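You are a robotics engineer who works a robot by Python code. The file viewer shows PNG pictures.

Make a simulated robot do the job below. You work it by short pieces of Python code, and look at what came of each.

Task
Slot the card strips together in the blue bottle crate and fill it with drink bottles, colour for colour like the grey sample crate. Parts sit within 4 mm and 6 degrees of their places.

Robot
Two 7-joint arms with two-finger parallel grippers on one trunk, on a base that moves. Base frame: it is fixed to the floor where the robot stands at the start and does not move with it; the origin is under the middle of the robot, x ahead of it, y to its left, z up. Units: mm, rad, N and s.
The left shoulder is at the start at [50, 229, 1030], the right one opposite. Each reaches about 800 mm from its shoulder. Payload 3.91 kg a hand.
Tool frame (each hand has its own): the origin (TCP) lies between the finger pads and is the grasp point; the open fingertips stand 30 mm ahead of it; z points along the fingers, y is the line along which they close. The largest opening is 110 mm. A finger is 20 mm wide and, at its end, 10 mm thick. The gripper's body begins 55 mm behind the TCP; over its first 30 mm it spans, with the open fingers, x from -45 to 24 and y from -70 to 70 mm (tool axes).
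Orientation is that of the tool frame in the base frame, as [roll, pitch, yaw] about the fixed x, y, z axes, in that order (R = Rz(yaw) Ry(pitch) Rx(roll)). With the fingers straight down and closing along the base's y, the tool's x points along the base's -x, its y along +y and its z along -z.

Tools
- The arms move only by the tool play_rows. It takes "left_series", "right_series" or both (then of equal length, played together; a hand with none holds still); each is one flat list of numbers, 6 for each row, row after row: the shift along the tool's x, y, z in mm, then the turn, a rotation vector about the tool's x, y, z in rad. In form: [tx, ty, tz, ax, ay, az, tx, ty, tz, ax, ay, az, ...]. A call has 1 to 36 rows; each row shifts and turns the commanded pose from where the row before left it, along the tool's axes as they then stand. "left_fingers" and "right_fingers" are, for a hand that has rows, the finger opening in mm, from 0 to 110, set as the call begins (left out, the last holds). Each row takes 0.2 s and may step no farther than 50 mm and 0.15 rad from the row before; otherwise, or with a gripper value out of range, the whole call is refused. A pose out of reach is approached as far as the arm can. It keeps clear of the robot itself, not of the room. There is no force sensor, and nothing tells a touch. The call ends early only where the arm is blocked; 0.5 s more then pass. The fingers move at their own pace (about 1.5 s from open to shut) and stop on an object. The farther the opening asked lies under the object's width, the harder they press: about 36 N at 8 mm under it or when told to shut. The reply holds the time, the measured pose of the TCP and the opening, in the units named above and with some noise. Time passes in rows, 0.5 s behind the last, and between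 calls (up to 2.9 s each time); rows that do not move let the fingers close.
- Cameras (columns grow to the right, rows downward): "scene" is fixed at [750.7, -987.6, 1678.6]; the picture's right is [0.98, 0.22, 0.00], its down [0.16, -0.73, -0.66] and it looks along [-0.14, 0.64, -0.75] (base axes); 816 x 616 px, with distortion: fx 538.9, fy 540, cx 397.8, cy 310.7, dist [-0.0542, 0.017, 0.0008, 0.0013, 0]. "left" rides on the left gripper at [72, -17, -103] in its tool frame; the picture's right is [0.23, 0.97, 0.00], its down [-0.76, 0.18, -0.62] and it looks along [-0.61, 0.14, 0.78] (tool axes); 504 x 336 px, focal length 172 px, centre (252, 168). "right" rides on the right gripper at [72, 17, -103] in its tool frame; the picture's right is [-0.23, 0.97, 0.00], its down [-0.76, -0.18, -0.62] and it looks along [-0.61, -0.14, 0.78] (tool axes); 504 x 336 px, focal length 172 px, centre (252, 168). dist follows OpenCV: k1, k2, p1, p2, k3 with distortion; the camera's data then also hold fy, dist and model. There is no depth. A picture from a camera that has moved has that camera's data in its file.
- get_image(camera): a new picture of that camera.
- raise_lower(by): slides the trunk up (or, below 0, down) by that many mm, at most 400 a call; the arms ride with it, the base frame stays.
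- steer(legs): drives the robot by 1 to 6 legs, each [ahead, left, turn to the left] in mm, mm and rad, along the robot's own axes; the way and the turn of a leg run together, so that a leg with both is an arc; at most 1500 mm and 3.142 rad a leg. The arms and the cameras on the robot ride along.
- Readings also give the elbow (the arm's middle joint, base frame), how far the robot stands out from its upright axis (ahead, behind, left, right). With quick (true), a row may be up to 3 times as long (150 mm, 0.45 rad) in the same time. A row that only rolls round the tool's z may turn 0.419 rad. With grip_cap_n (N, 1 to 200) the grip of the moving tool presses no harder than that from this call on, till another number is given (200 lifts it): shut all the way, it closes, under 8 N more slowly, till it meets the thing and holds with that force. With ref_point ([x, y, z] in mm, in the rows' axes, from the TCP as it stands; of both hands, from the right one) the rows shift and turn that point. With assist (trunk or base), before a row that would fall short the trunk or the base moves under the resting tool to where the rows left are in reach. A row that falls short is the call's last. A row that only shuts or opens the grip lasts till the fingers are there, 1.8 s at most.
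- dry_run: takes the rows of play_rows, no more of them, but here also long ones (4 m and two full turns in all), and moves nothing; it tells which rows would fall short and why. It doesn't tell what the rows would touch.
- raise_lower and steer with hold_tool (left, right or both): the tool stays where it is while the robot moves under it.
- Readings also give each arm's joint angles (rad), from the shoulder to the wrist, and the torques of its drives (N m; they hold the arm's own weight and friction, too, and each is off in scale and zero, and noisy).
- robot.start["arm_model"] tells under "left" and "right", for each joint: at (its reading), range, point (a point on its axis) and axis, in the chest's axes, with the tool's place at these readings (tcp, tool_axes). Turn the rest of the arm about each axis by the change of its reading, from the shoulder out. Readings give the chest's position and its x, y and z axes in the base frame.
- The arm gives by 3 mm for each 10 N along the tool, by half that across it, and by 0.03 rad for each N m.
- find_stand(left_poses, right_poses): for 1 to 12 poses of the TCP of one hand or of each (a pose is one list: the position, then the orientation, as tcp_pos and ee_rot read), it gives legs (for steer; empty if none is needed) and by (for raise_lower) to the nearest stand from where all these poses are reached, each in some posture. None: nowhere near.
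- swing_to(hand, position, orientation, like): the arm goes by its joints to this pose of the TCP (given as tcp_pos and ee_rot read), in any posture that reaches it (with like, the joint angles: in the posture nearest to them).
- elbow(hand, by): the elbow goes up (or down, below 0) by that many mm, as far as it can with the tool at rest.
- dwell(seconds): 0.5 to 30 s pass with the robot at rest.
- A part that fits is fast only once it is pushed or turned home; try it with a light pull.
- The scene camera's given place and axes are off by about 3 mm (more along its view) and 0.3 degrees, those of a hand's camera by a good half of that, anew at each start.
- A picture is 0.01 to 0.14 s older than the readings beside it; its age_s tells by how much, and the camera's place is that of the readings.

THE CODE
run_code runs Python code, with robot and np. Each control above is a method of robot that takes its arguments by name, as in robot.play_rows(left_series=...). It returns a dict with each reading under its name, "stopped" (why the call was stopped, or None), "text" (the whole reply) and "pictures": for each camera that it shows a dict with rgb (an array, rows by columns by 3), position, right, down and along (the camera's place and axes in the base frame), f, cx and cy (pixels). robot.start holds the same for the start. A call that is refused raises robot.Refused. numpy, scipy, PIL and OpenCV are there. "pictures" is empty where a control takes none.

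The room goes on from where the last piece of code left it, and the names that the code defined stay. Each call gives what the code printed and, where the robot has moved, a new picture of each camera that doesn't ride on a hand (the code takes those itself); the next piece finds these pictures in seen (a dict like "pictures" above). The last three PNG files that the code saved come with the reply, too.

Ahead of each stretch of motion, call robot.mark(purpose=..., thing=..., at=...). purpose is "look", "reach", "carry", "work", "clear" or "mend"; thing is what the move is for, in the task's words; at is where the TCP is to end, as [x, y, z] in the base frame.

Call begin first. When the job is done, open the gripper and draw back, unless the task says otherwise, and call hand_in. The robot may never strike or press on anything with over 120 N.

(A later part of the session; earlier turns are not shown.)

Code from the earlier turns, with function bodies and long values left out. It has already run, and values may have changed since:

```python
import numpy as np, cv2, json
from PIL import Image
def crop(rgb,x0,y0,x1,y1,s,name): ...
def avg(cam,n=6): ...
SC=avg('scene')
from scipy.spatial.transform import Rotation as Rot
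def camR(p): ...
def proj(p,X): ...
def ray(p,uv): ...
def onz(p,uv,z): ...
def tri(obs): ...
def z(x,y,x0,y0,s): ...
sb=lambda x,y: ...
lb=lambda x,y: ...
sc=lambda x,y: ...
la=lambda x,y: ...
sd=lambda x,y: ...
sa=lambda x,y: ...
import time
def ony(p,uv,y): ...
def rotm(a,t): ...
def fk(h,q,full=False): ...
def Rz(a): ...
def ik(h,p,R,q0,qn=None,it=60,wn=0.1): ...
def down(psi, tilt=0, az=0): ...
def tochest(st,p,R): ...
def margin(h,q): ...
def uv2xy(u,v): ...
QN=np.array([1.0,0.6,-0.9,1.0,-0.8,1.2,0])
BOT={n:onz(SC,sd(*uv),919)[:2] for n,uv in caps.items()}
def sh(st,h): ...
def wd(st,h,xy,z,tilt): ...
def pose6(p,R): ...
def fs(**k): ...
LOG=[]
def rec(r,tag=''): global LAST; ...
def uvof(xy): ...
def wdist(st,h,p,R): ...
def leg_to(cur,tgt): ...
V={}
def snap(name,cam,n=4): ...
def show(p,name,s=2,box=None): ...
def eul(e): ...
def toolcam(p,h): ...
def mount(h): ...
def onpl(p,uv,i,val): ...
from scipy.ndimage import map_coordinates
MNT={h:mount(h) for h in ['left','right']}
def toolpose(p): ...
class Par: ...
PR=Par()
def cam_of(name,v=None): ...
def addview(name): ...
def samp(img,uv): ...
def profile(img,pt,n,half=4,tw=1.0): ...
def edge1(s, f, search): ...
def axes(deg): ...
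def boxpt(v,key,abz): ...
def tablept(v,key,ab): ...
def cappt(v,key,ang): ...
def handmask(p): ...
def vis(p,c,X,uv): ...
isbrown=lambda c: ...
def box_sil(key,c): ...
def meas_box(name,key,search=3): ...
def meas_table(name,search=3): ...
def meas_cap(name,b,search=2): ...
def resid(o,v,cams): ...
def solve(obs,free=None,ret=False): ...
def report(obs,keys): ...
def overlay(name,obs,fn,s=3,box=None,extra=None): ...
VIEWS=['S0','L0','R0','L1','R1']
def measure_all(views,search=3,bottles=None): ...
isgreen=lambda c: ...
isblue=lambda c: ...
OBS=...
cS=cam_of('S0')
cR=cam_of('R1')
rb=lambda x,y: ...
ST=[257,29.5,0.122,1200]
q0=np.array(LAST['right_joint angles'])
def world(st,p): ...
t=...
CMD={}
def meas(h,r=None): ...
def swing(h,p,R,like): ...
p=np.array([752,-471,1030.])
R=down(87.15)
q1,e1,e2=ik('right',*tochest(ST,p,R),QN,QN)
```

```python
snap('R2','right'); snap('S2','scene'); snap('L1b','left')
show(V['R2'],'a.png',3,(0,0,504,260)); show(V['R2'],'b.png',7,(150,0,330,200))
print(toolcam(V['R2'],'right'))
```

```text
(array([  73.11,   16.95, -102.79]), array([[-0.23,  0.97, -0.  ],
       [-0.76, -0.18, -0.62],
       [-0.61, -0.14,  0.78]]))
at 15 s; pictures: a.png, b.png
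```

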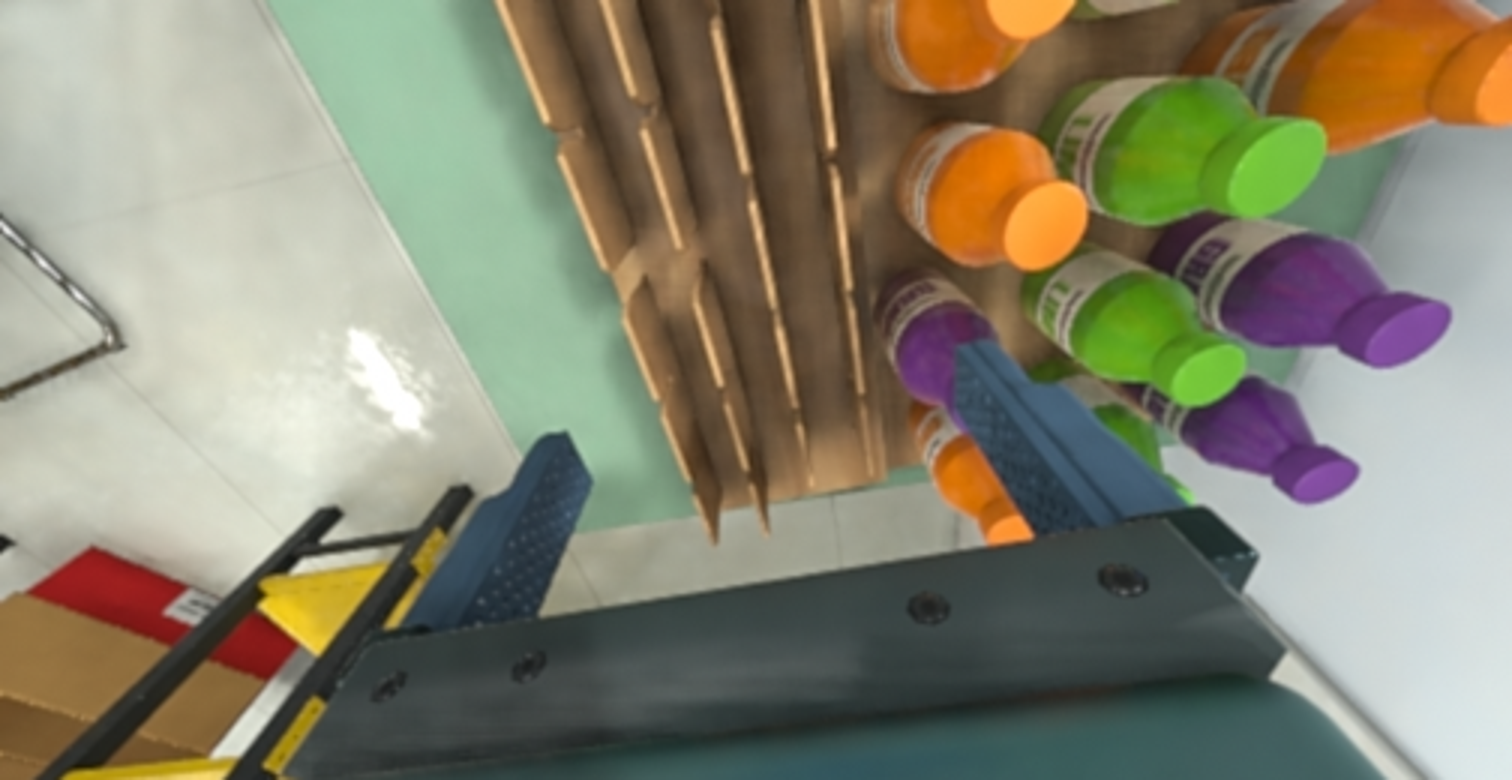

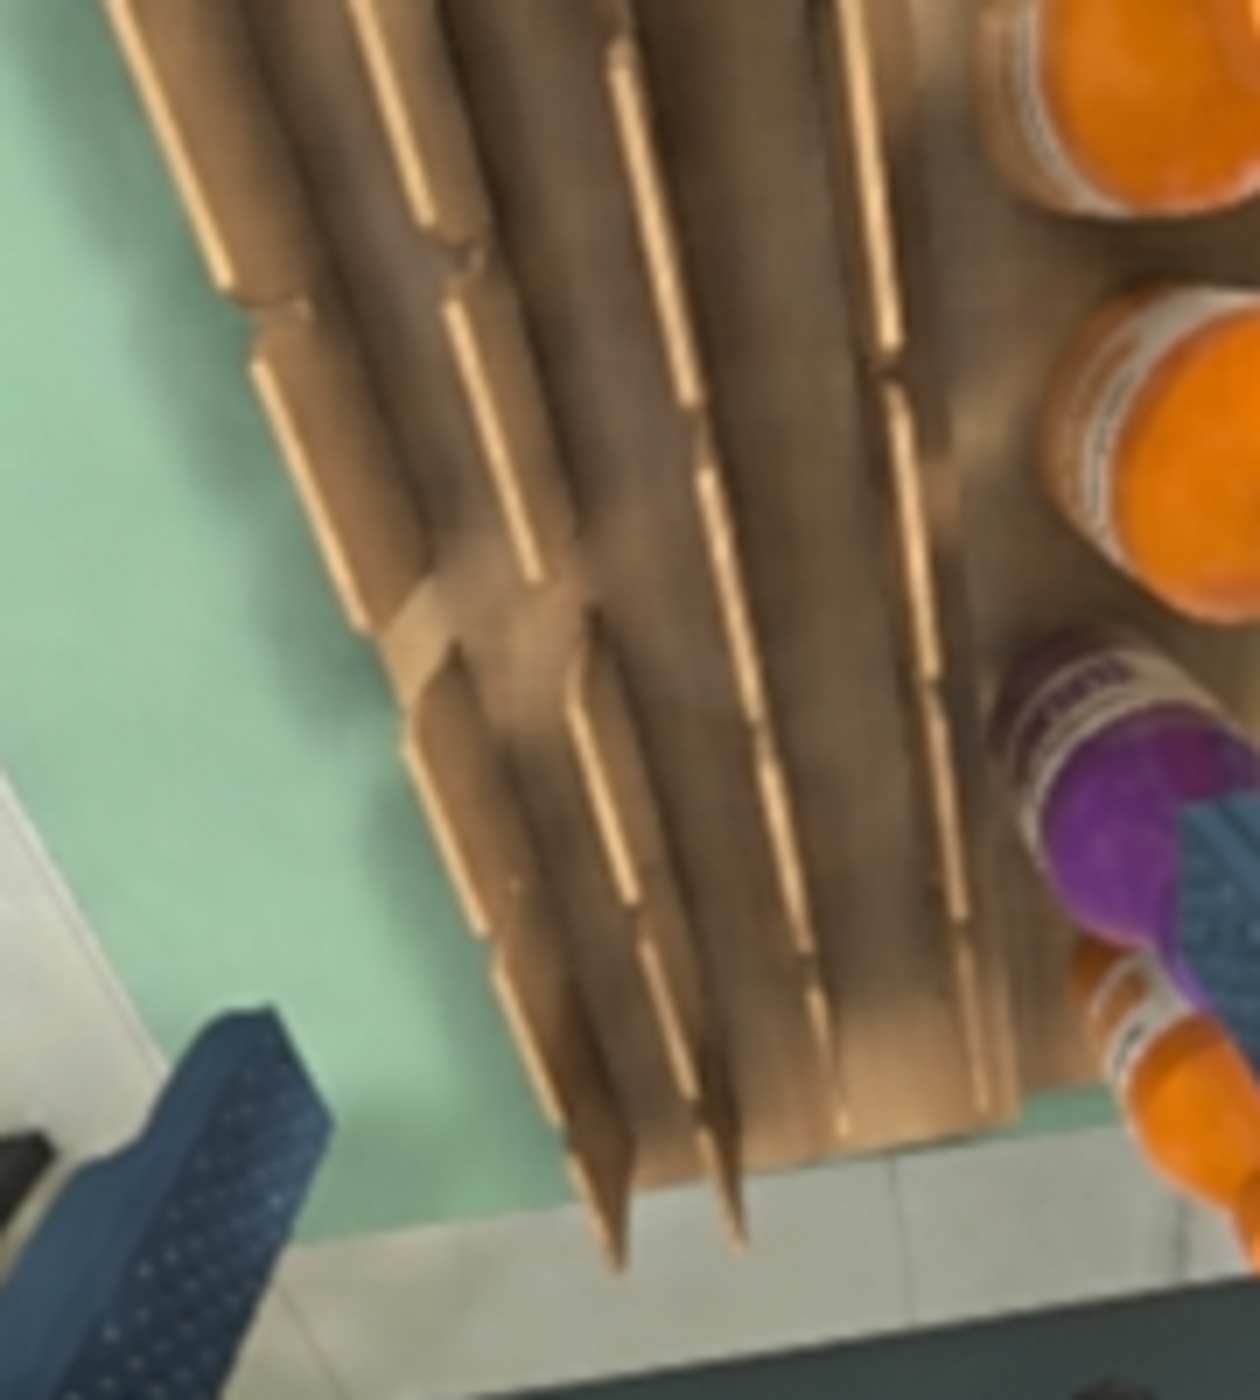

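```python
STR={'s1':(684.8,-360,3),'s2':(674.4,-559,3),'s3':(724.4,-362.5,3),'s4':(714,-561,3),'l1':(759,-470,5),'l2':(799,-472,5)}
for n,(x,y,k) in STR.items(): PR.add('st_'+n,[x,y,87.15],[20,20,0.5])
PR.add('strip',[852,61.6,5.5])   # top z, pitch, half mouth
def strippt(v,key,arg):
    c=v[key]; a,b=axes(c[2]); s=v['strip']
    return np.array([c[0],c[1],s[0]])+((arg[:,0]*s[1]+arg[:,1]*s[2])[:,None])*a
def lum(pr): return pr@np.array([.5,.4,.1])
def ridge(s,f,search):
    ok=np.abs(s)<=search; i=np.where(ok)[0][np.argmax(f[ok])]
    if abs(s[i])>search-0.2: return None,0
    lo=np.interp(s[i]-2.5,s,f); hi=np.interp(s[i]+2.5,s,f); con=f[i]-max(lo,hi)
    if con<25: return None,0
    j=i
    while j>0 and f[j]>(f[i]+lo)/2: j-=1
    k=i
    while k<len(s)-1 and f[k]>(f[i]+hi)/2: k+=1
    a=np.interp((f[i]+lo)/2,[f[j],f[j+1]],[s[j],s[j+1]]); b=np.interp((f[i]+hi)/2,[f[k],f[k-1]],[s[k],s[k-1]])
    return (a+b)/2,b-a
def meas_strip(name,st,search=2):
    p=V[name]; c=cam_of(name); key='st_'+st; k=STR[st][2]; obs=[]; A=[];U=[];N=[];Wd=[]
    for i in range(-(k//2),k//2+1):
        for t in (-.25,0,.25):
            q=np.array([[i+t,0],[i+t+.02,0]]); X=strippt(PR.v,key,q); uv,uv2=proj(c,X)
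            if not vis(p,c,X[0],uv): continue
            d=uv2-uv; n=np.array([d[1],-d[0]])/np.linalg.norm(d)
            s,pr=profile(p['rgb'],uv,n,search+4); e,w=ridge(s,pr[:,0],search)
            if e is None or not isbrown(samp(p['rgb'],(uv+n*e)[None])[0]): continue
            A.append(q[0]);U.append(uv+n*e);N.append(n)
    if len(A)<3: return []
    obs.append(dict(view=name,fn=strippt,key=key,arg=np.array(A),uv=np.array(U),n=np.array(N),sig=0.15*np.sqrt(len(A))))
    lat=np.mean(resid(obs[0],PR.v,{name:c})); A=[];U=[];N=[]
    for i in np.arange(-(k//2)+.5,k//2):
        tmp=[]
        for sg in (-1,1):
            q=np.array([[i,sg],[i+.02*sg,sg]]); X=strippt(PR.v,key,q); uv,uv2=proj(c,X)
            if not vis(p,c,X[0],uv): continue
            d=(uv2-uv); sc_=np.linalg.norm(d)/(.02*61.6); d/=np.linalg.norm(d)
            if sc_<0.3: continue
            nn=np.array([d[1],-d[0]])*sg; u0=uv-nn*lat
            s,pr=profile(p['rgb'],u0,d,search+3,0.4); e,g=edge1(s,pr[:,0],search)
            if e is None or g<12: continue
            tmp.append((q[0],u0+d*e,d))
        if len(tmp)==2:
            for q,u,d in tmp: A.append(q);U.append(u);N.append(d)
    if A: obs.append(dict(view=name,fn=strippt,key=key,arg=np.array(A),uv=np.array(U),n=np.array(N),sig=0.25*np.sqrt(len(A))))
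    return obs
VIEWS=['S0','L0','R0','L1','R1','R2']; addview('R2')
def measure_all(views,search=3):
    obs=[]
    for n in views:
        obs+=meas_box(n,'crate',search)+meas_box(n,'rack',search)+meas_table(n,search)
        for b in BOT:
            if b not in V[n].get('gone',()): obs+=meas_cap(n,b,min(search,2.5))
        for st in STR:
            if st not in V[n].get('gone',()): obs+=meas_strip(n,st,min(search,2.5))
    return obs
for s_ in (3,2.5,2):
    OBS=measure_all(VIEWS,s_); solve(OBS)
KEYS=['table','crate','rack','cap','strip','m_scene','m_left','m_right','b_O3','b_O2','b_P4']+['st_'+n for n in STR]
report(OBS,KEYS)
overlay('R2',OBS,'a.png',4,(120,0,504,200)); overlay('S0',OBS,'c.png',5,(380,305,560,545)); overlay('R1',OBS,'b.png',9,(170,110,310,205))
```

```text
table [ 504.94 -668.78   84.55 1449.58  764.53] +- [1.01 0.87 0.09 2.83 1.41]
crate [779.87 102.68  62.3  314.87 190.27  97.77] +- [0.94 1.01 0.1  0.67 0.44 0.67]
rack [ 737.06 -461.18   86.84  419.52  158.     19.53] +- [1.14 0.55 0.12 0.97 2.   1.06]
cap [918.58  14.76] +- [1.22 0.06]
strip [853.52  62.02   5.64] +- [1.27 0.27 0.12]
m_scene [ 1.64 -2.72 -7.6  -0.85  3.52 -2.09] +- [1.53 1.34 1.64 1.01 1.42 1.51]
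m_left [ 0.47 -1.1   1.19 -2.04 -0.3   2.56] +- [1.08 1.07 1.06 1.57 1.42 1.14]
m_right [-1.47  0.73 -0.26 -2.16  0.72 -0.45] +- [0.76 0.95 0.94 1.6  1.36 1.33]
b_O3 [ 866.07 -467.9 ] +- [0.72 0.64]
b_O2 [ 859.98 -395.77] +- [0.78 0.76]
b_P4 [ 842.89 -539.54] +- [0.76 0.71]
st_s1 [ 683.83 -358.55   87.15] +- [0.56 0.56 0.2 ]
st_s2 [ 673.72 -557.65   87.1 ] +- [0.54 0.62 0.21]
st_s3 [ 723.69 -360.61   87.17] +- [0.58 0.57 0.21]
st_s4 [ 713.54 -560.01   87.07] +- [0.56 0.61 0.21]
st_l1 [ 758.26 -469.71   87.05] +- [ 1.18 19.97  0.15]
st_l2 [ 798.5  -464.05   87.05] +- [0.61 0.62 0.14]
L0 crate:-0.73/0.48 crate:-0.09/0.20 crate:0.12/0.11 crate:-0.02/0.07 rack:-0.17/0.08 rack:-0.18/0.18 table:-0.10/0.14 st_s1:-0.01/0.04 st_s1:0.28/0.59 st_s3:0.06/0.02 st_s3:-0.11/0.11 st_l1:0.09/0.11 st_l2:0.08/0.05 st_l2:-0.04/0.10
L1 crate:-0.35/0.17 crate:-0.02/0.11 crate:0.06/0.13 crate:-0.16/0.27 rack:-0.01/0.04 table:-0.16/0.22 table:0.12/0.14 b_O1:-0.42/0.23 b_G1:-0.32/0.19 b_G2:-0.23/0.22 b_P1:-0.07/0.45 b_P2:-0.06/0.30 st_l2:-0.10/0.07 st_l2:0.62/0.76
R1 crate:0.25/0.17 crate:0.21/0.12 crate:-0.15/0.11 rack:0.07/0.05 rack:0.11/0.10 rack:0.33/0.25 table:-0.27/0.18 st_s1:0.09/0.12 st_s1:0.28/0.10 st_s2:-0.02/0.11 st_s2:0.48/0.31 st_s3:0.00/0.11 st_s3:0.33/0.14 st_s4:-0.06/0.11 st_s4:0.22/0.07 st_l1:-0.08/0.13 st_l2:-0.00/0.25
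R2 rack:-1.14/0.72 table:0.11/0.08 table:0.31/0.17 b_O3:-0.14/0.15 b_G3:-0.11/0.32 b_G4:-0.18/0.27 b_P4b:0.05/0.28 st_s1:0.01/0.03 st_s1:-0.11/0.01 st_s2:0.03/0.04 st_s2:0.17/0.50 st_s3:0.04/0.05 st_s3:-0.19/0.04 st_s4:0.06/0.03 st_s4:-0.04/0.06 st_l1:0.05/0.04 st_l2:0.04/0.06 st_l2:0.27/0.46
S0 crate:0.14/0.07 crate:0.02/0.06 crate:0.03/0.10 crate:0.01/0.14 crate:0.05/0.05 crate:0.25/0.07 rack:-0.10/0.15 rack:-0.01/0.10 rack:0.34/0.28 table:-0.05/0.49 table:-0.05/0.06 b_O1:-0.07/0.27 b_O2:0.00/0.08 b_O3:0.08/0.16 b_P4:0.03/0.30 b_O5:0.10/0.14 b_G1:0.13/0.07 b_G2:0.09/0.14 b_G3:0.01/0.17 b_G4:-0.00/0.16 b_G5:0.01/0.38 b_P1:-0.06/0.40 b_P2:-0.01/0.34 b_O3b:-0.07/0.23 b_P4b:0.01/0.32 b_P5:0.03/0.48 st_s1:-0.06/0.09 st_s1:-0.06/0.01 st_s2:-0.03/0.05 st_s2:-0.09/0.20 st_s3:-0.10/0.07 st_s3:-0.03/0.10 st_s4:-0.03/0.05 st_s4:-0.05/0.14 st_l1:-0.06/0.07 st_l2:-0.06/0.05 st_l2:-0.06/0.23
at 15 s; pictures: a.png, c.png, b.png
```

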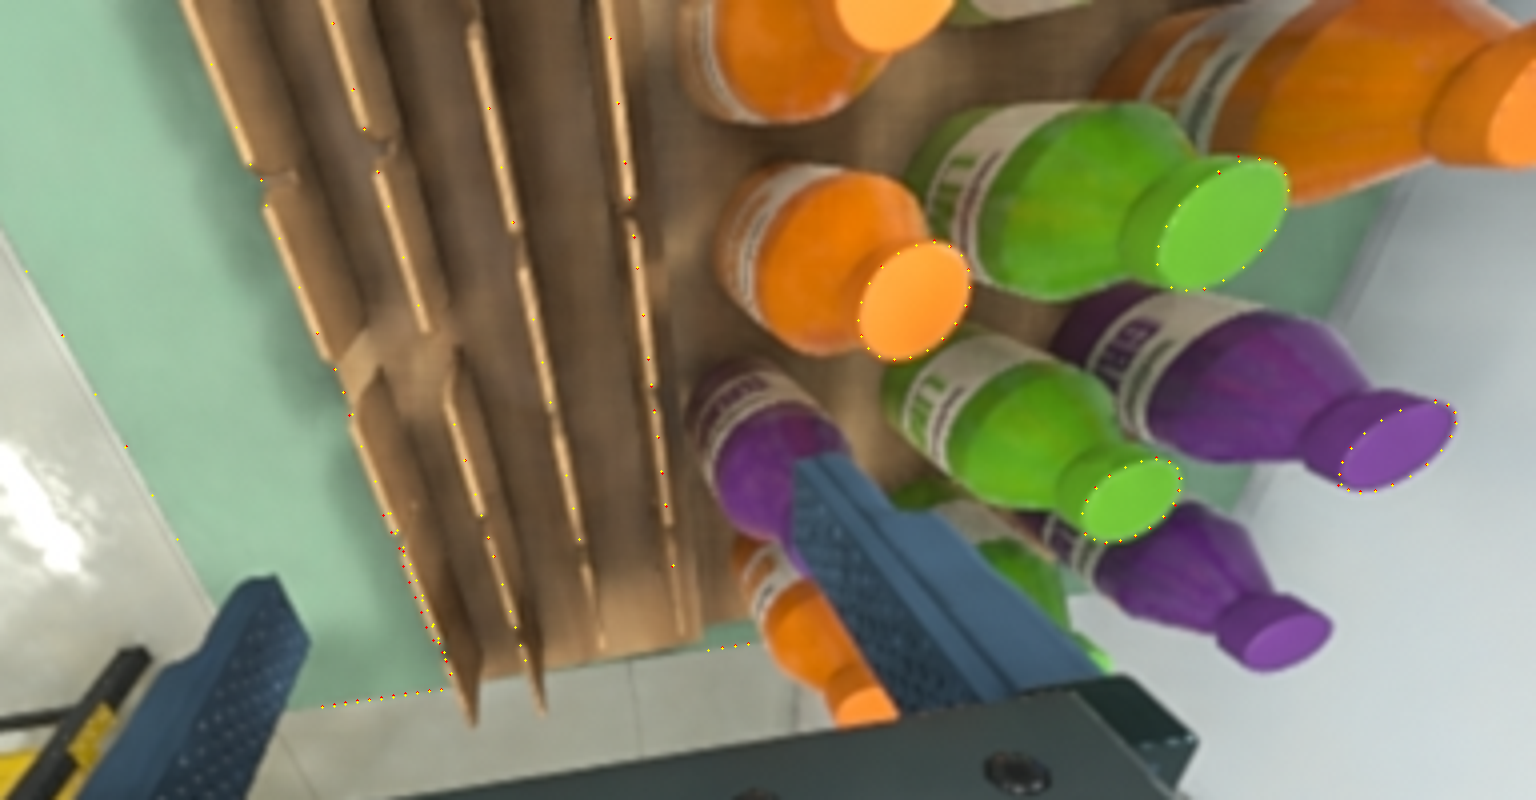

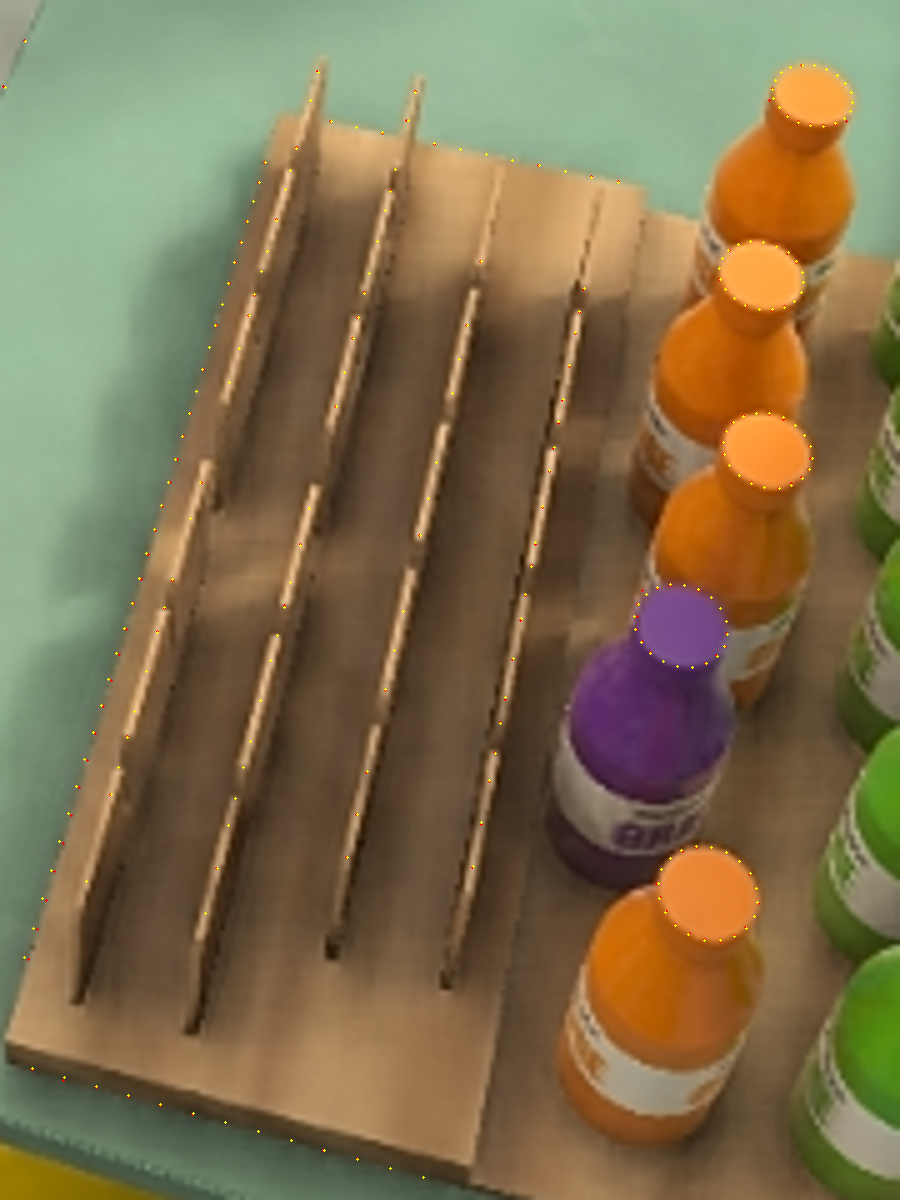

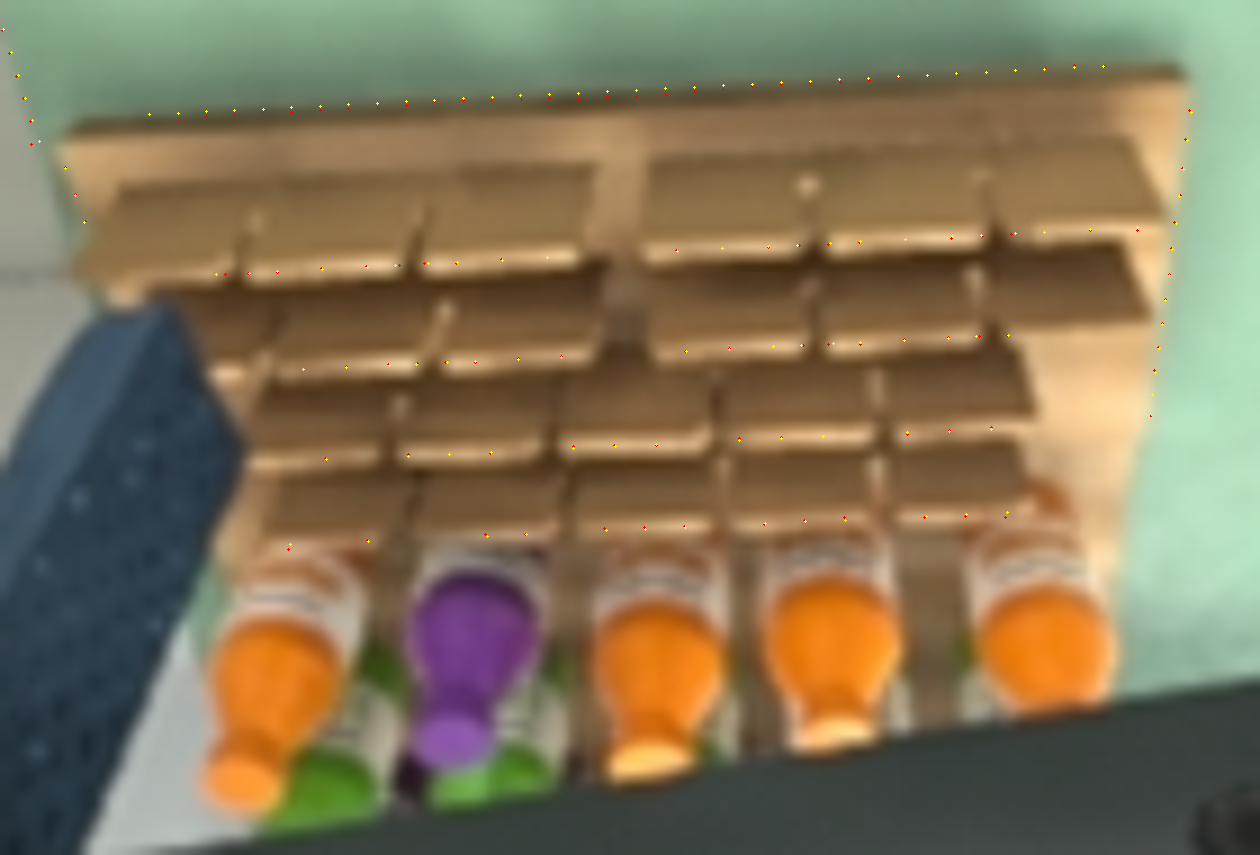

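```python
from scipy.spatial.transform import Slerp
PR.add('st_l1',[758.6,-462,87.1],[20,20,0.5])
for h in ['left','right','scene']: PR.add('bias_'+h,np.zeros(3),0.3)  # crate, cap, mouth: px
def resid(o,v,cams):
    r=((proj(cams[o['view']],o['fn'](v,o['key'],o['arg']))-o['uv'])*o['n']).sum(1)
    b=v['bias_'+V[o['view']]['cam']]
    if o['key'].startswith('crate'): r=r+b[0]
    elif o['key'].startswith('b_'): r=r+b[1]
    elif o['key'].startswith('st_') and o['arg'][0,1]!=0: r=r+b[2]
    return r
def measure_all(views,search=3):
    obs=[]
    for n in views:
        g=V[n].get('gone',())
        if 'crate' not in g: obs+=meas_box(n,'crate',search)
        if n in ('S0','L0','L1','R1'): obs+=meas_box(n,'rack',search)
        obs+=meas_table(n,search)
        for b in BOT:
            if b not in g: obs+=meas_cap(n,b,min(search,2.5))
        for st in STR:
            if st not in g: obs+=meas_strip(n,st,min(search,2.5))
    return obs
for s_ in (2.5,2):
    OBS=measure_all(VIEWS,s_); solve(OBS)
for k in KEYS+['bias_left','bias_right','bias_scene']: print(k,PR.v[k],PR.sd[k])

def rang(A,B): return np.linalg.norm(Rot.from_matrix(A.T@B).as_rotvec())
def geom(start,wps):
    # wps: dicts p,R,r (corner radius),v (speed mm/s on the way to it); returns dense positions, rotations, speed limits
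    P=[np.array(start[0],float)]+[np.array(w['p'],float) for w in wps]; n=len(wps)
    Rs=[start[1]]
    for w in wps: Rs.append(w.get('R',None))
    Ls=[max(np.linalg.norm(P[i+1]-P[i]),1e-3) for i in range(n)]
    if Rs[-1] is None: Rs[-1]=[R for R in Rs if R is not None][-1]
    ks=[i for i in range(n+1) if Rs[i] is not None]; cum=np.r_[0,np.cumsum(Ls)]
    S=np.concatenate([np.linspace(cum[i],cum[i+1],max(60,int(Ls[i])),endpoint=False) for i in range(n)]+[[cum[-1]]])
    X=np.stack([np.interp(S,cum,[p[k] for p in P]) for k in range(3)],1)
    for i in range(1,n):
        r=wps[i-1].get('r',0)
        if r<=0: continue
        r0=min(r,Ls[i-1]*(1 if i==1 or wps[i-2].get('r',0)<=0 else .5)); r1=min(r,Ls[i]*(1 if i==n-1 or wps[i].get('r',0)<=0 else .5))
        A=P[i]+(P[i-1]-P[i])*r0/Ls[i-1]; B=P[i]+(P[i+1]-P[i])*r1/Ls[i]
        m=(S>=cum[i]-r0)&(S<=cum[i]+r1); t=((S[m]-cum[i]+r0)/(r0+r1))[:,None]
        X[m]=(1-t)**2*A+2*t*(1-t)*P[i]+t*t*B
    key=np.array([cum[i] for i in ks]); u=np.interp(S,key,np.arange(len(ks)))
    f=u-np.floor(u); u=np.floor(u)+0.5*f+0.5*(3*f*f-2*f**3)
    Q=Slerp(np.arange(len(ks)),Rot.from_matrix([Rs[i] for i in ks]))(np.clip(u,0,len(ks)-1))
    seg=np.clip(np.searchsorted(cum,S,side='right')-1,0,n-1); vm=np.array([w.get('v',238) for w in wps],float)[seg]
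    return X,Q,vm
def timing(X,Q,vm,acc=650,wmax=0.70):
    dp=np.linalg.norm(np.diff(X,axis=0),axis=1); da=(Q[:-1].inv()*Q[1:]).magnitude()
    ds=np.maximum(np.maximum(dp,da*238/wmax),1e-6); lim=np.minimum(238,vm[:-1]*ds/np.maximum(dp,1e-9))
    v=np.r_[lim[0],np.minimum(lim[:-1],lim[1:]),lim[-1]]; v[0]=v[-1]=8
    for i in range(len(ds)): v[i+1]=min(v[i+1],np.sqrt(v[i]**2+2*acc*ds[i]))
    for i in range(len(ds)-1,-1,-1): v[i]=min(v[i],np.sqrt(v[i+1]**2+2*acc*ds[i]))
    return np.r_[0,np.cumsum(2*ds/(v[1:]+v[:-1]))]
def sample(X,Q,T,N):
    t=np.linspace(0,T[-1],N+1)[1:]; t[-1]=T[-1]
    return np.stack([np.interp(t,T,X[:,k]) for k in range(3)],1),Slerp(T,Q)(t).as_matrix()
def torows(start,Ps,Rs):
    p,R=start; rows=[]
    for p2,R2 in zip(Ps,Rs):
        rows.append(np.r_[R.T@(p2-p),Rot.from_matrix(R.T@R2).as_rotvec()]); p,R=p2,R2
    return np.array(rows)
def plan(paths,N=None,starts=None):
    G={}
    for h,w in paths.items():
        X,Q,vm=geom((starts or CMD)[h],w); G[h]=(X,Q,timing(X,Q,vm))
    n=max(int(np.ceil(g[2][-1]/0.2)) for g in G.values()); N=max(N or 0,n)
    return {h:sample(*g,N) for h,g in G.items()}
def flat(a): return [round(float(x),5) for x in np.ravel(a)]
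def dry(pl):
    k={}
    for h,(Ps,Rs) in pl.items():
        st=int(np.ceil(len(Ps)/36)); idx=list(range(len(Ps)-1,-1,-st))[::-1]
        k[h+'_series']=flat(torows(CMD[h],Ps[idx],Rs[idx]))
    return robot.dry_run(**k)['text']
def err(h,r=None):
    p,R=meas(h,r); return p-CMD[h][0],Rot.from_matrix(R@CMD[h][1].T).as_rotvec()*1000
def status(hs=('left','right')):
    for h in hs:
        e=err(h); print(h,'tcp',meas(h)[0],'err',e[0],e[1],'gap',LAST[h+'_finger_gap'],'q',np.array(LAST[h+'_joint angles']))
    print('t',LAST['time_s'],'chest z',LAST['chest position'][2],'stopped',LAST['stopped'])
def play(pl,fingers={},**kw):
    N=len(next(iter(pl.values()))[0]); parts=int(np.ceil(N/36)); cuts=np.linspace(0,N,parts+1).round().astype(int)
    for a,b in zip(cuts[:-1],cuts[1:]):
        k=dict(kw)
        for h,(Ps,Rs) in pl.items():
            k[h+'_series']=flat(torows(CMD[h],Ps[a:b],Rs[a:b]))
            if h in fingers and a==0: k[h+'_fingers']=float(fingers[h])
        r=rec(robot.play_rows(**k),'rows')
        for h,(Ps,Rs) in pl.items(): CMD[h]=(Ps[b-1].copy(),Rs[b-1].copy())
        LOG[-1][1]['cmd']={h:CMD[h] for h in CMD}
        if r['stopped']:
            print('STOPPED',r['text']); raise RuntimeError('stopped')
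    return r
def grip(h,g,**kw):
    r=rec(robot.play_rows(**{h+'_series':[0.]*6,h+'_fingers':float(g)},**kw),'grip'); LOG[-1][1]['cmd']=dict(CMD); return r
W_=(np.array([678,272,935.]),down(-45,45,-45))
Rmid=Slerp([0,1],Rot.from_matrix([CMD['left'][1],W_[1]]))([0.6]).as_matrix()[0]
c=PR.v['st_l1']
pl=plan({'right':[dict(p=(c[0],c[1],900),R=down(c[2]))],'left':[dict(p=(705,235,1085),R=Rmid)]})
print(len(pl['right'][0]),dry(pl))
pl2=plan({'left':[dict(p=(705,235,1085),R=Rmid),dict(p=W_[0],R=W_[1])]}); print(dry(pl2))
```

```text
table [ 504.28 -669.2    84.5  1450.55  764.14] [0.95 0.86 0.09 2.86 1.42]
crate [780.   102.17  62.24 314.85 190.18  98.63] [0.95 1.02 0.1  1.05 0.88 0.9 ]
rack [ 738.07 -461.36   87.13  418.96  158.     19.99] [1.14 0.55 0.11 1.04 2.   1.12]
cap [918.79  14.77] [1.22 0.2 ]
strip [853.75  61.95   5.96] [1.27 0.22 0.24]
m_scene [ 1.38 -2.18 -6.4  -0.96  3.   -1.34] [1.52 1.33 1.69 1.01 1.42 1.51]
m_left [ 0.26 -1.05  1.   -1.84 -0.13  2.59] [1.09 1.07 1.06 1.58 1.42 1.15]
m_right [-0.96  0.68 -0.28 -1.34  2.   -0.44] [0.77 0.95 0.95 1.61 1.38 1.41]
b_O3 [ 866.14 -468.15] [0.74 0.64]
b_O2 [ 859.98 -396.16] [0.79 0.77]
b_P4 [ 842.96 -539.74] [0.77 0.71]
st_s1 [ 684.04 -358.85   87.13] [0.57 0.56 0.2 ]
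st_s2 [ 673.96 -557.75   87.15] [0.55 0.62 0.21]
st_s3 [ 723.88 -360.94   87.16] [0.59 0.57 0.2 ]
st_s4 [ 713.75 -560.17   87.11] [0.56 0.61 0.21]
st_l1 [ 758.83 -462.58   87.02] [0.59 0.58 0.15]
st_l2 [ 798.62 -464.3    87.05] [0.62 0.62 0.14]
bias_left [ 0.12  0.19 -0.12] [0.16 0.1  0.16]
bias_right [-0.16  0.05 -0.27] [0.19 0.18 0.14]
bias_scene [-0.2  -0.07 -0.09] [0.2  0.12 0.14]
12 every row is in reach
every row is in reach
at 15 s; pictures: scene
```

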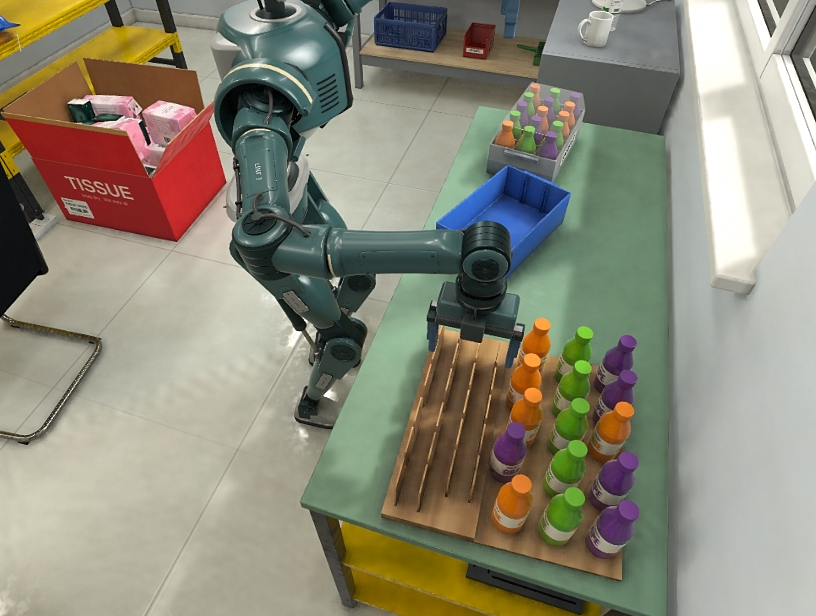

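```python
robot.mark(purpose='reach',thing='long card strip',at=[759,-463,858])
play(pl,{'right':24}); status()
snap('R3','right'); snap('L2','left'); snap('S3','scene')
show(V['R3'],'a.png',3,(0,0,504,260)); show(V['L2'],'b.png',3,(0,0,504,260))
```

```text
left tcp [ 706.5  234.6 1084.5] err [ 1.5 -0.4 -0.5] [-0.6   0.51  1.74] gap 109.9 q [ 1.74  0.93 -1.64  1.83 -1.19  1.13 -1.01]
right tcp [ 759.7 -462.9  899.9] err [ 0.87 -0.32 -0.1 ] [-3.03 -0.45  6.15] gap 23.9 q [ 1.07  1.28 -1.26  1.26 -1.65  1.36 -1.44]
t 17.9 chest z 1201.1 stopped None
at 18 s; pictures: scene, a.png, b.png
```

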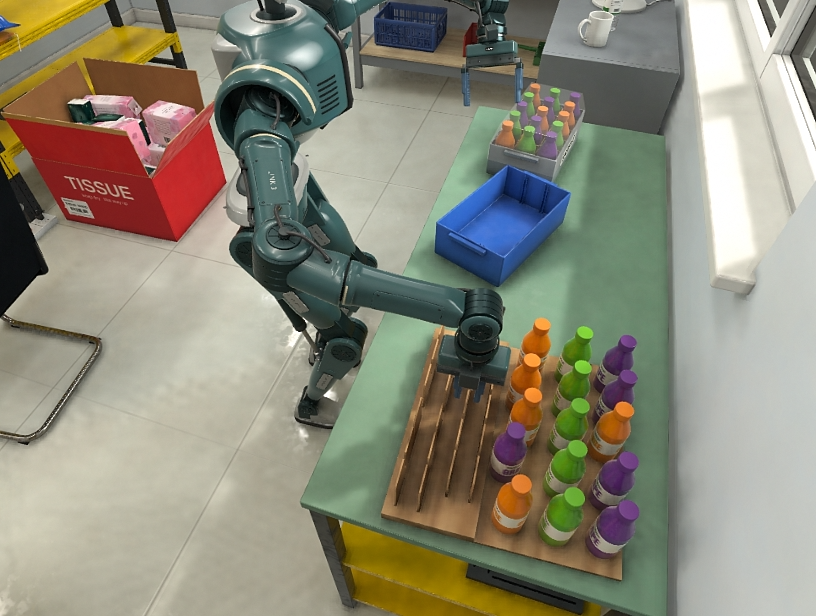

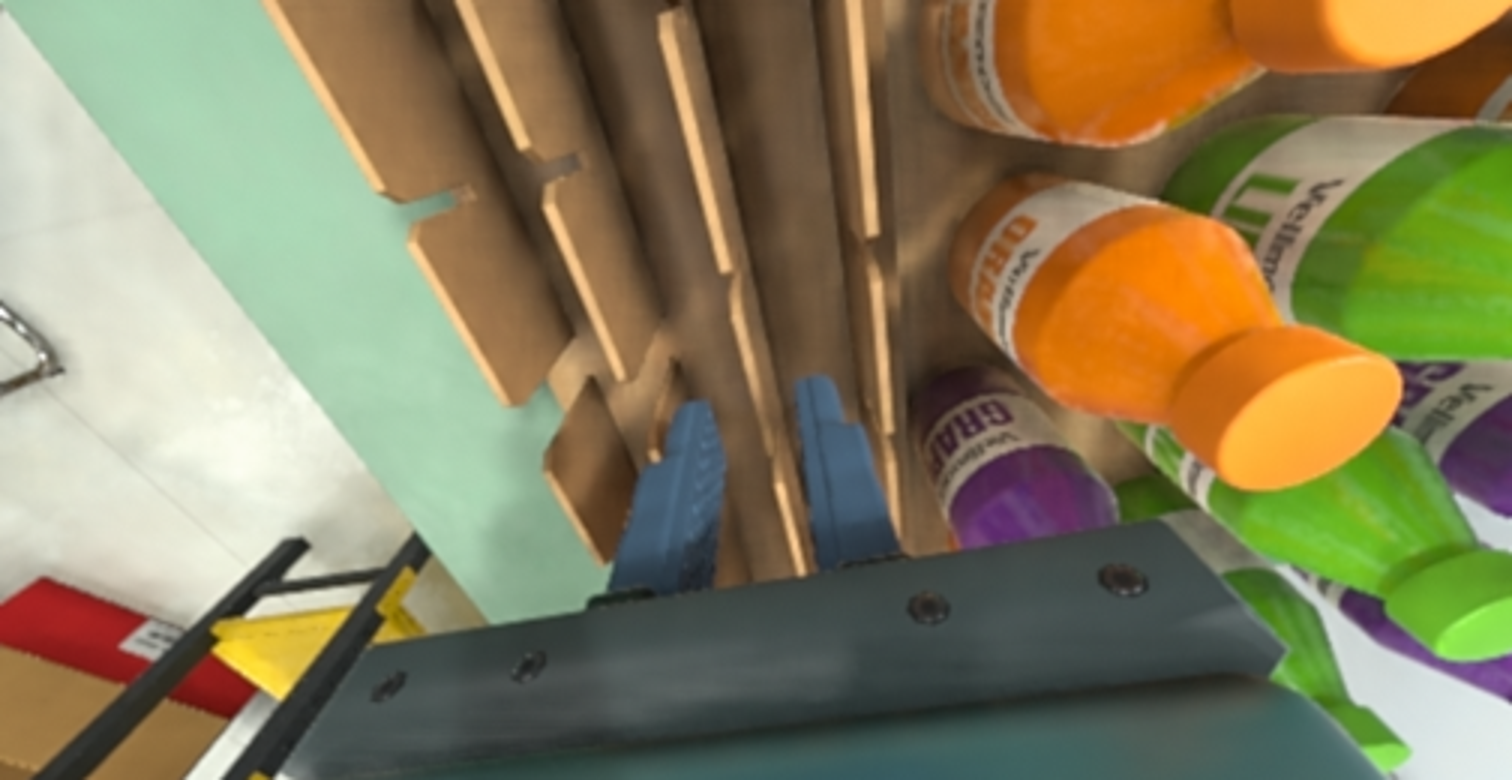

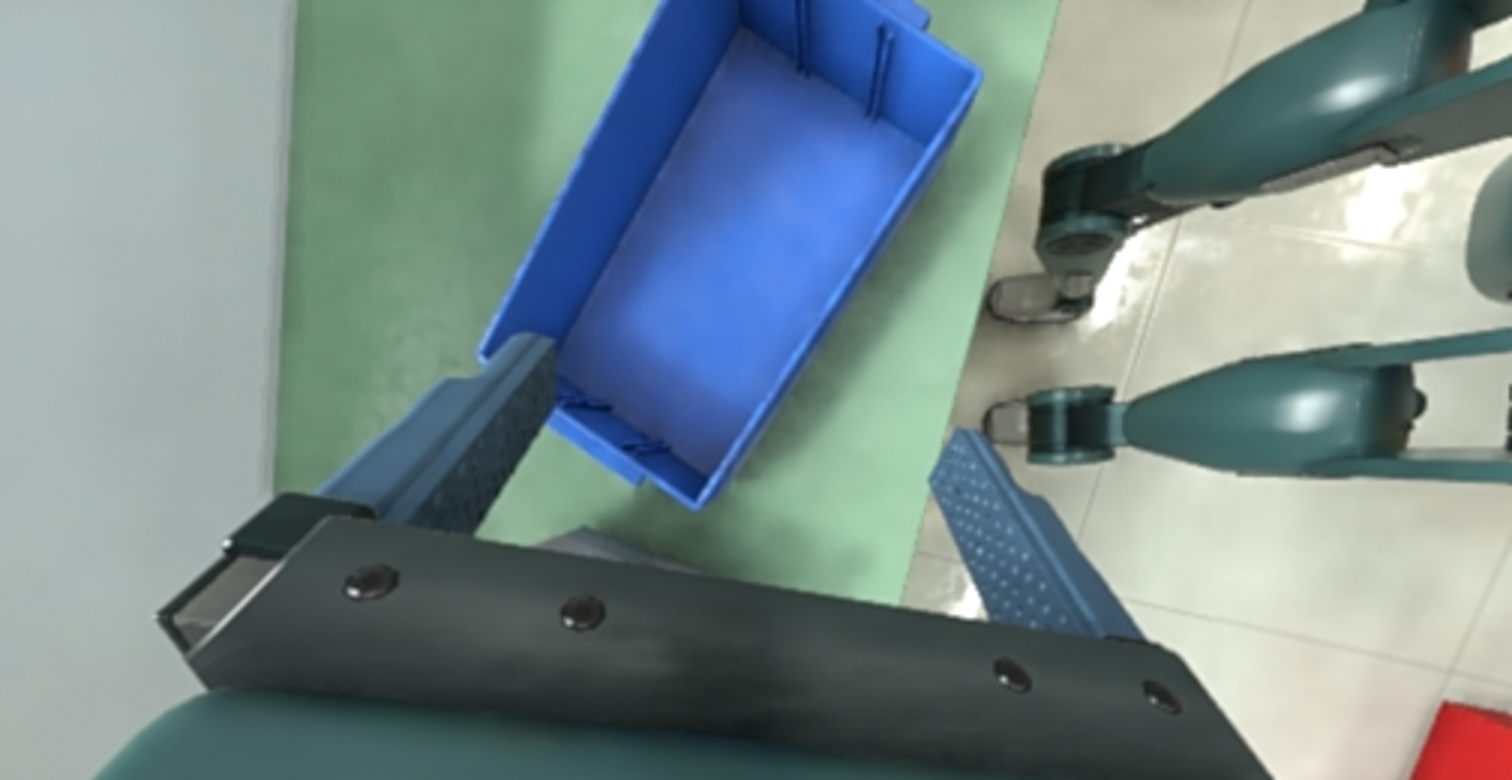

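```python
def ridge(s,f,search,hw=0.5):
    ok=np.abs(s)<=search; fs=np.convolve(f,np.ones(2*int(hw*4)+1)/(2*int(hw*4)+1),'same'); i=np.where(ok)[0][np.argmax(fs[ok])]
    if abs(s[i])>search-0.2: return None,0
    d=2+hw; lo=np.interp(s[i]-d,s,f); hi=np.interp(s[i]+d,s,f); con=f[i]-max(lo,hi)
    if con<25: return None,0
    j=i
    while j>0 and f[j]>(f[i]+lo)/2: j-=1
    k=i
    while k<len(s)-1 and f[k]>(f[i]+hi)/2: k+=1
    a=np.interp((f[i]+lo)/2,[f[j],f[j+1]],[s[j],s[j+1]]); b=np.interp((f[i]+hi)/2,[f[k],f[k-1]],[s[k],s[k-1]])
    return (a+b)/2,b-a
WID=[]
def meas_strip(name,st,search=2):
    p=V[name]; c=cam_of(name); key='st_'+st; k=STR[st][2]; obs=[]; A=[];U=[];N=[]
    bb=axes(PR.v[key][2])[1]
    for i in range(-(k//2),k//2+1):
        for t in (-.25,0,.25):
            q=np.array([[i+t,0],[i+t+.02,0]]); X=strippt(PR.v,key,q); uv,uv2=proj(c,X)
            if not vis(p,c,X[0],uv): continue
            d=uv2-uv; n=np.array([d[1],-d[0]])/np.linalg.norm(d); ppm=abs((proj(c,X[0]+bb)[0]-uv)@n)
            s,pr=profile(p['rgb'],uv,n,search+6); e,w=ridge(s,pr[:,0],search,max(.5,1.5*ppm))
            if e is None or not isbrown(samp(p['rgb'],(uv+n*e)[None])[0]): continue
            A.append(q[0]);U.append(uv+n*e);N.append(n)
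            if ppm>0.9: WID.append(w/ppm)
    if len(A)<3: return []
    obs.append(dict(view=name,fn=strippt,key=key,arg=np.array(A),uv=np.array(U),n=np.array(N),sig=0.15*np.sqrt(len(A))))
    lat=np.mean(resid(obs[0],PR.v,{name:c})); A=[];U=[];N=[]
    for i in np.arange(-(k//2)+.5,k//2):
        tmp=[]
        for sg in (-1,1):
            q=np.array([[i,sg],[i+.02*sg,sg]]); X=strippt(PR.v,key,q); uv,uv2=proj(c,X)
            if not vis(p,c,X[0],uv): continue
            d=(uv2-uv); sc_=np.linalg.norm(d)/(.02*61.6); d/=np.linalg.norm(d)
            if sc_<0.3: continue
            nn=np.array([d[1],-d[0]])*sg; u0=uv-nn*lat
            s,pr=profile(p['rgb'],u0,d,search+3,0.4); e,g=edge1(s,pr[:,0],search)
            if e is None or g<12: continue
            tmp.append((q[0],u0+d*e,d))
        if len(tmp)==2:
            for q,u,d in tmp: A.append(q);U.append(u);N.append(d)
    if A: obs.append(dict(view=name,fn=strippt,key=key,arg=np.array(A),uv=np.array(U),n=np.array(N),sig=0.25*np.sqrt(len(A))))
    return obs
VIEWS+=['R3','L2']; addview('R3'); addview('L2')
for s_ in (3,2):
    OBS=measure_all(VIEWS,s_); solve(OBS)
for k in KEYS+['bias_left','bias_right','bias_scene']: print(k,PR.v[k],PR.sd[k])
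report([o for o in OBS if o['view'] in('R3','L2')],[]); print('thickness',np.median(WID))
overlay('R3',OBS,'a.png',6,(100,0,330,200)); show(V['L2'],'b.png',14,(240,0,335,60)); show(V['L2'],'c.png',16,(175,115,250,175))
```

```text
table [ 504.38 -669.91   84.43 1452.98  764.02] [0.89 0.78 0.07 2.18 1.16]
crate [781.82 102.58  62.14 315.15 189.89  98.4 ] [0.57 0.6  0.08 0.87 0.66 0.78]
rack [ 738.64 -461.86   87.02  419.28  158.     20.46] [1.11 0.46 0.1  0.88 2.   1.06]
cap [919.07  14.78] [1.06 0.2 ]
strip [854.11  62.02   6.03] [1.05 0.21 0.13]
m_scene [ 0.44 -2.4  -7.85 -0.76  1.43 -2.69] [1.49 1.28 1.47 0.98 1.29 1.32]
m_left [ 0.81  0.3   1.04 -1.14  1.1   1.42] [0.83 0.85 1.04 1.48 1.24 0.97]
m_right [-0.02  0.96 -0.95 -0.47  4.02 -1.17] [0.62 0.8  0.87 1.38 1.11 1.2 ]
b_O3 [ 866.91 -468.8 ] [0.61 0.56]
b_O2 [ 860.83 -396.75] [0.66 0.68]
b_P4 [ 843.5  -540.45] [0.68 0.64]
st_s1 [ 684.75 -359.07   87.03] [0.44 0.44 0.16]
st_s2 [ 674.27 -558.23   87.05] [0.5  0.58 0.21]
st_s3 [ 724.6  -361.25   87.07] [0.46 0.45 0.17]
st_s4 [ 714.14 -560.72   87.01] [0.51 0.56 0.2 ]
st_l1 [ 759.38 -463.09   86.94] [0.48 0.51 0.12]
st_l2 [ 799.29 -465.2    86.95] [0.51 0.5  0.12]
bias_left [ 0.13  0.2  -0.12] [0.14 0.1  0.13]
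bias_right [-0.05  0.04 -0.3 ] [0.18 0.18 0.12]
bias_scene [-0.09 -0.07 -0.11] [0.16 0.12 0.12]
L2 crate:0.13/0.32 crate:0.05/0.34 crate:0.72/0.58 crate:0.03/0.14 table:-0.20/0.17
R3 table:0.31/0.38 st_s1:0.01/0.06 st_s1:-0.13/0.01 st_s3:-0.03/0.04 st_s3:0.04/0.01 st_l1:-0.07/0.06 st_l2:0.03/0.04 st_l2:0.07/0.11
thickness 3.2844679297544004
at 18 s; pictures: a.png, b.png, c.png
```

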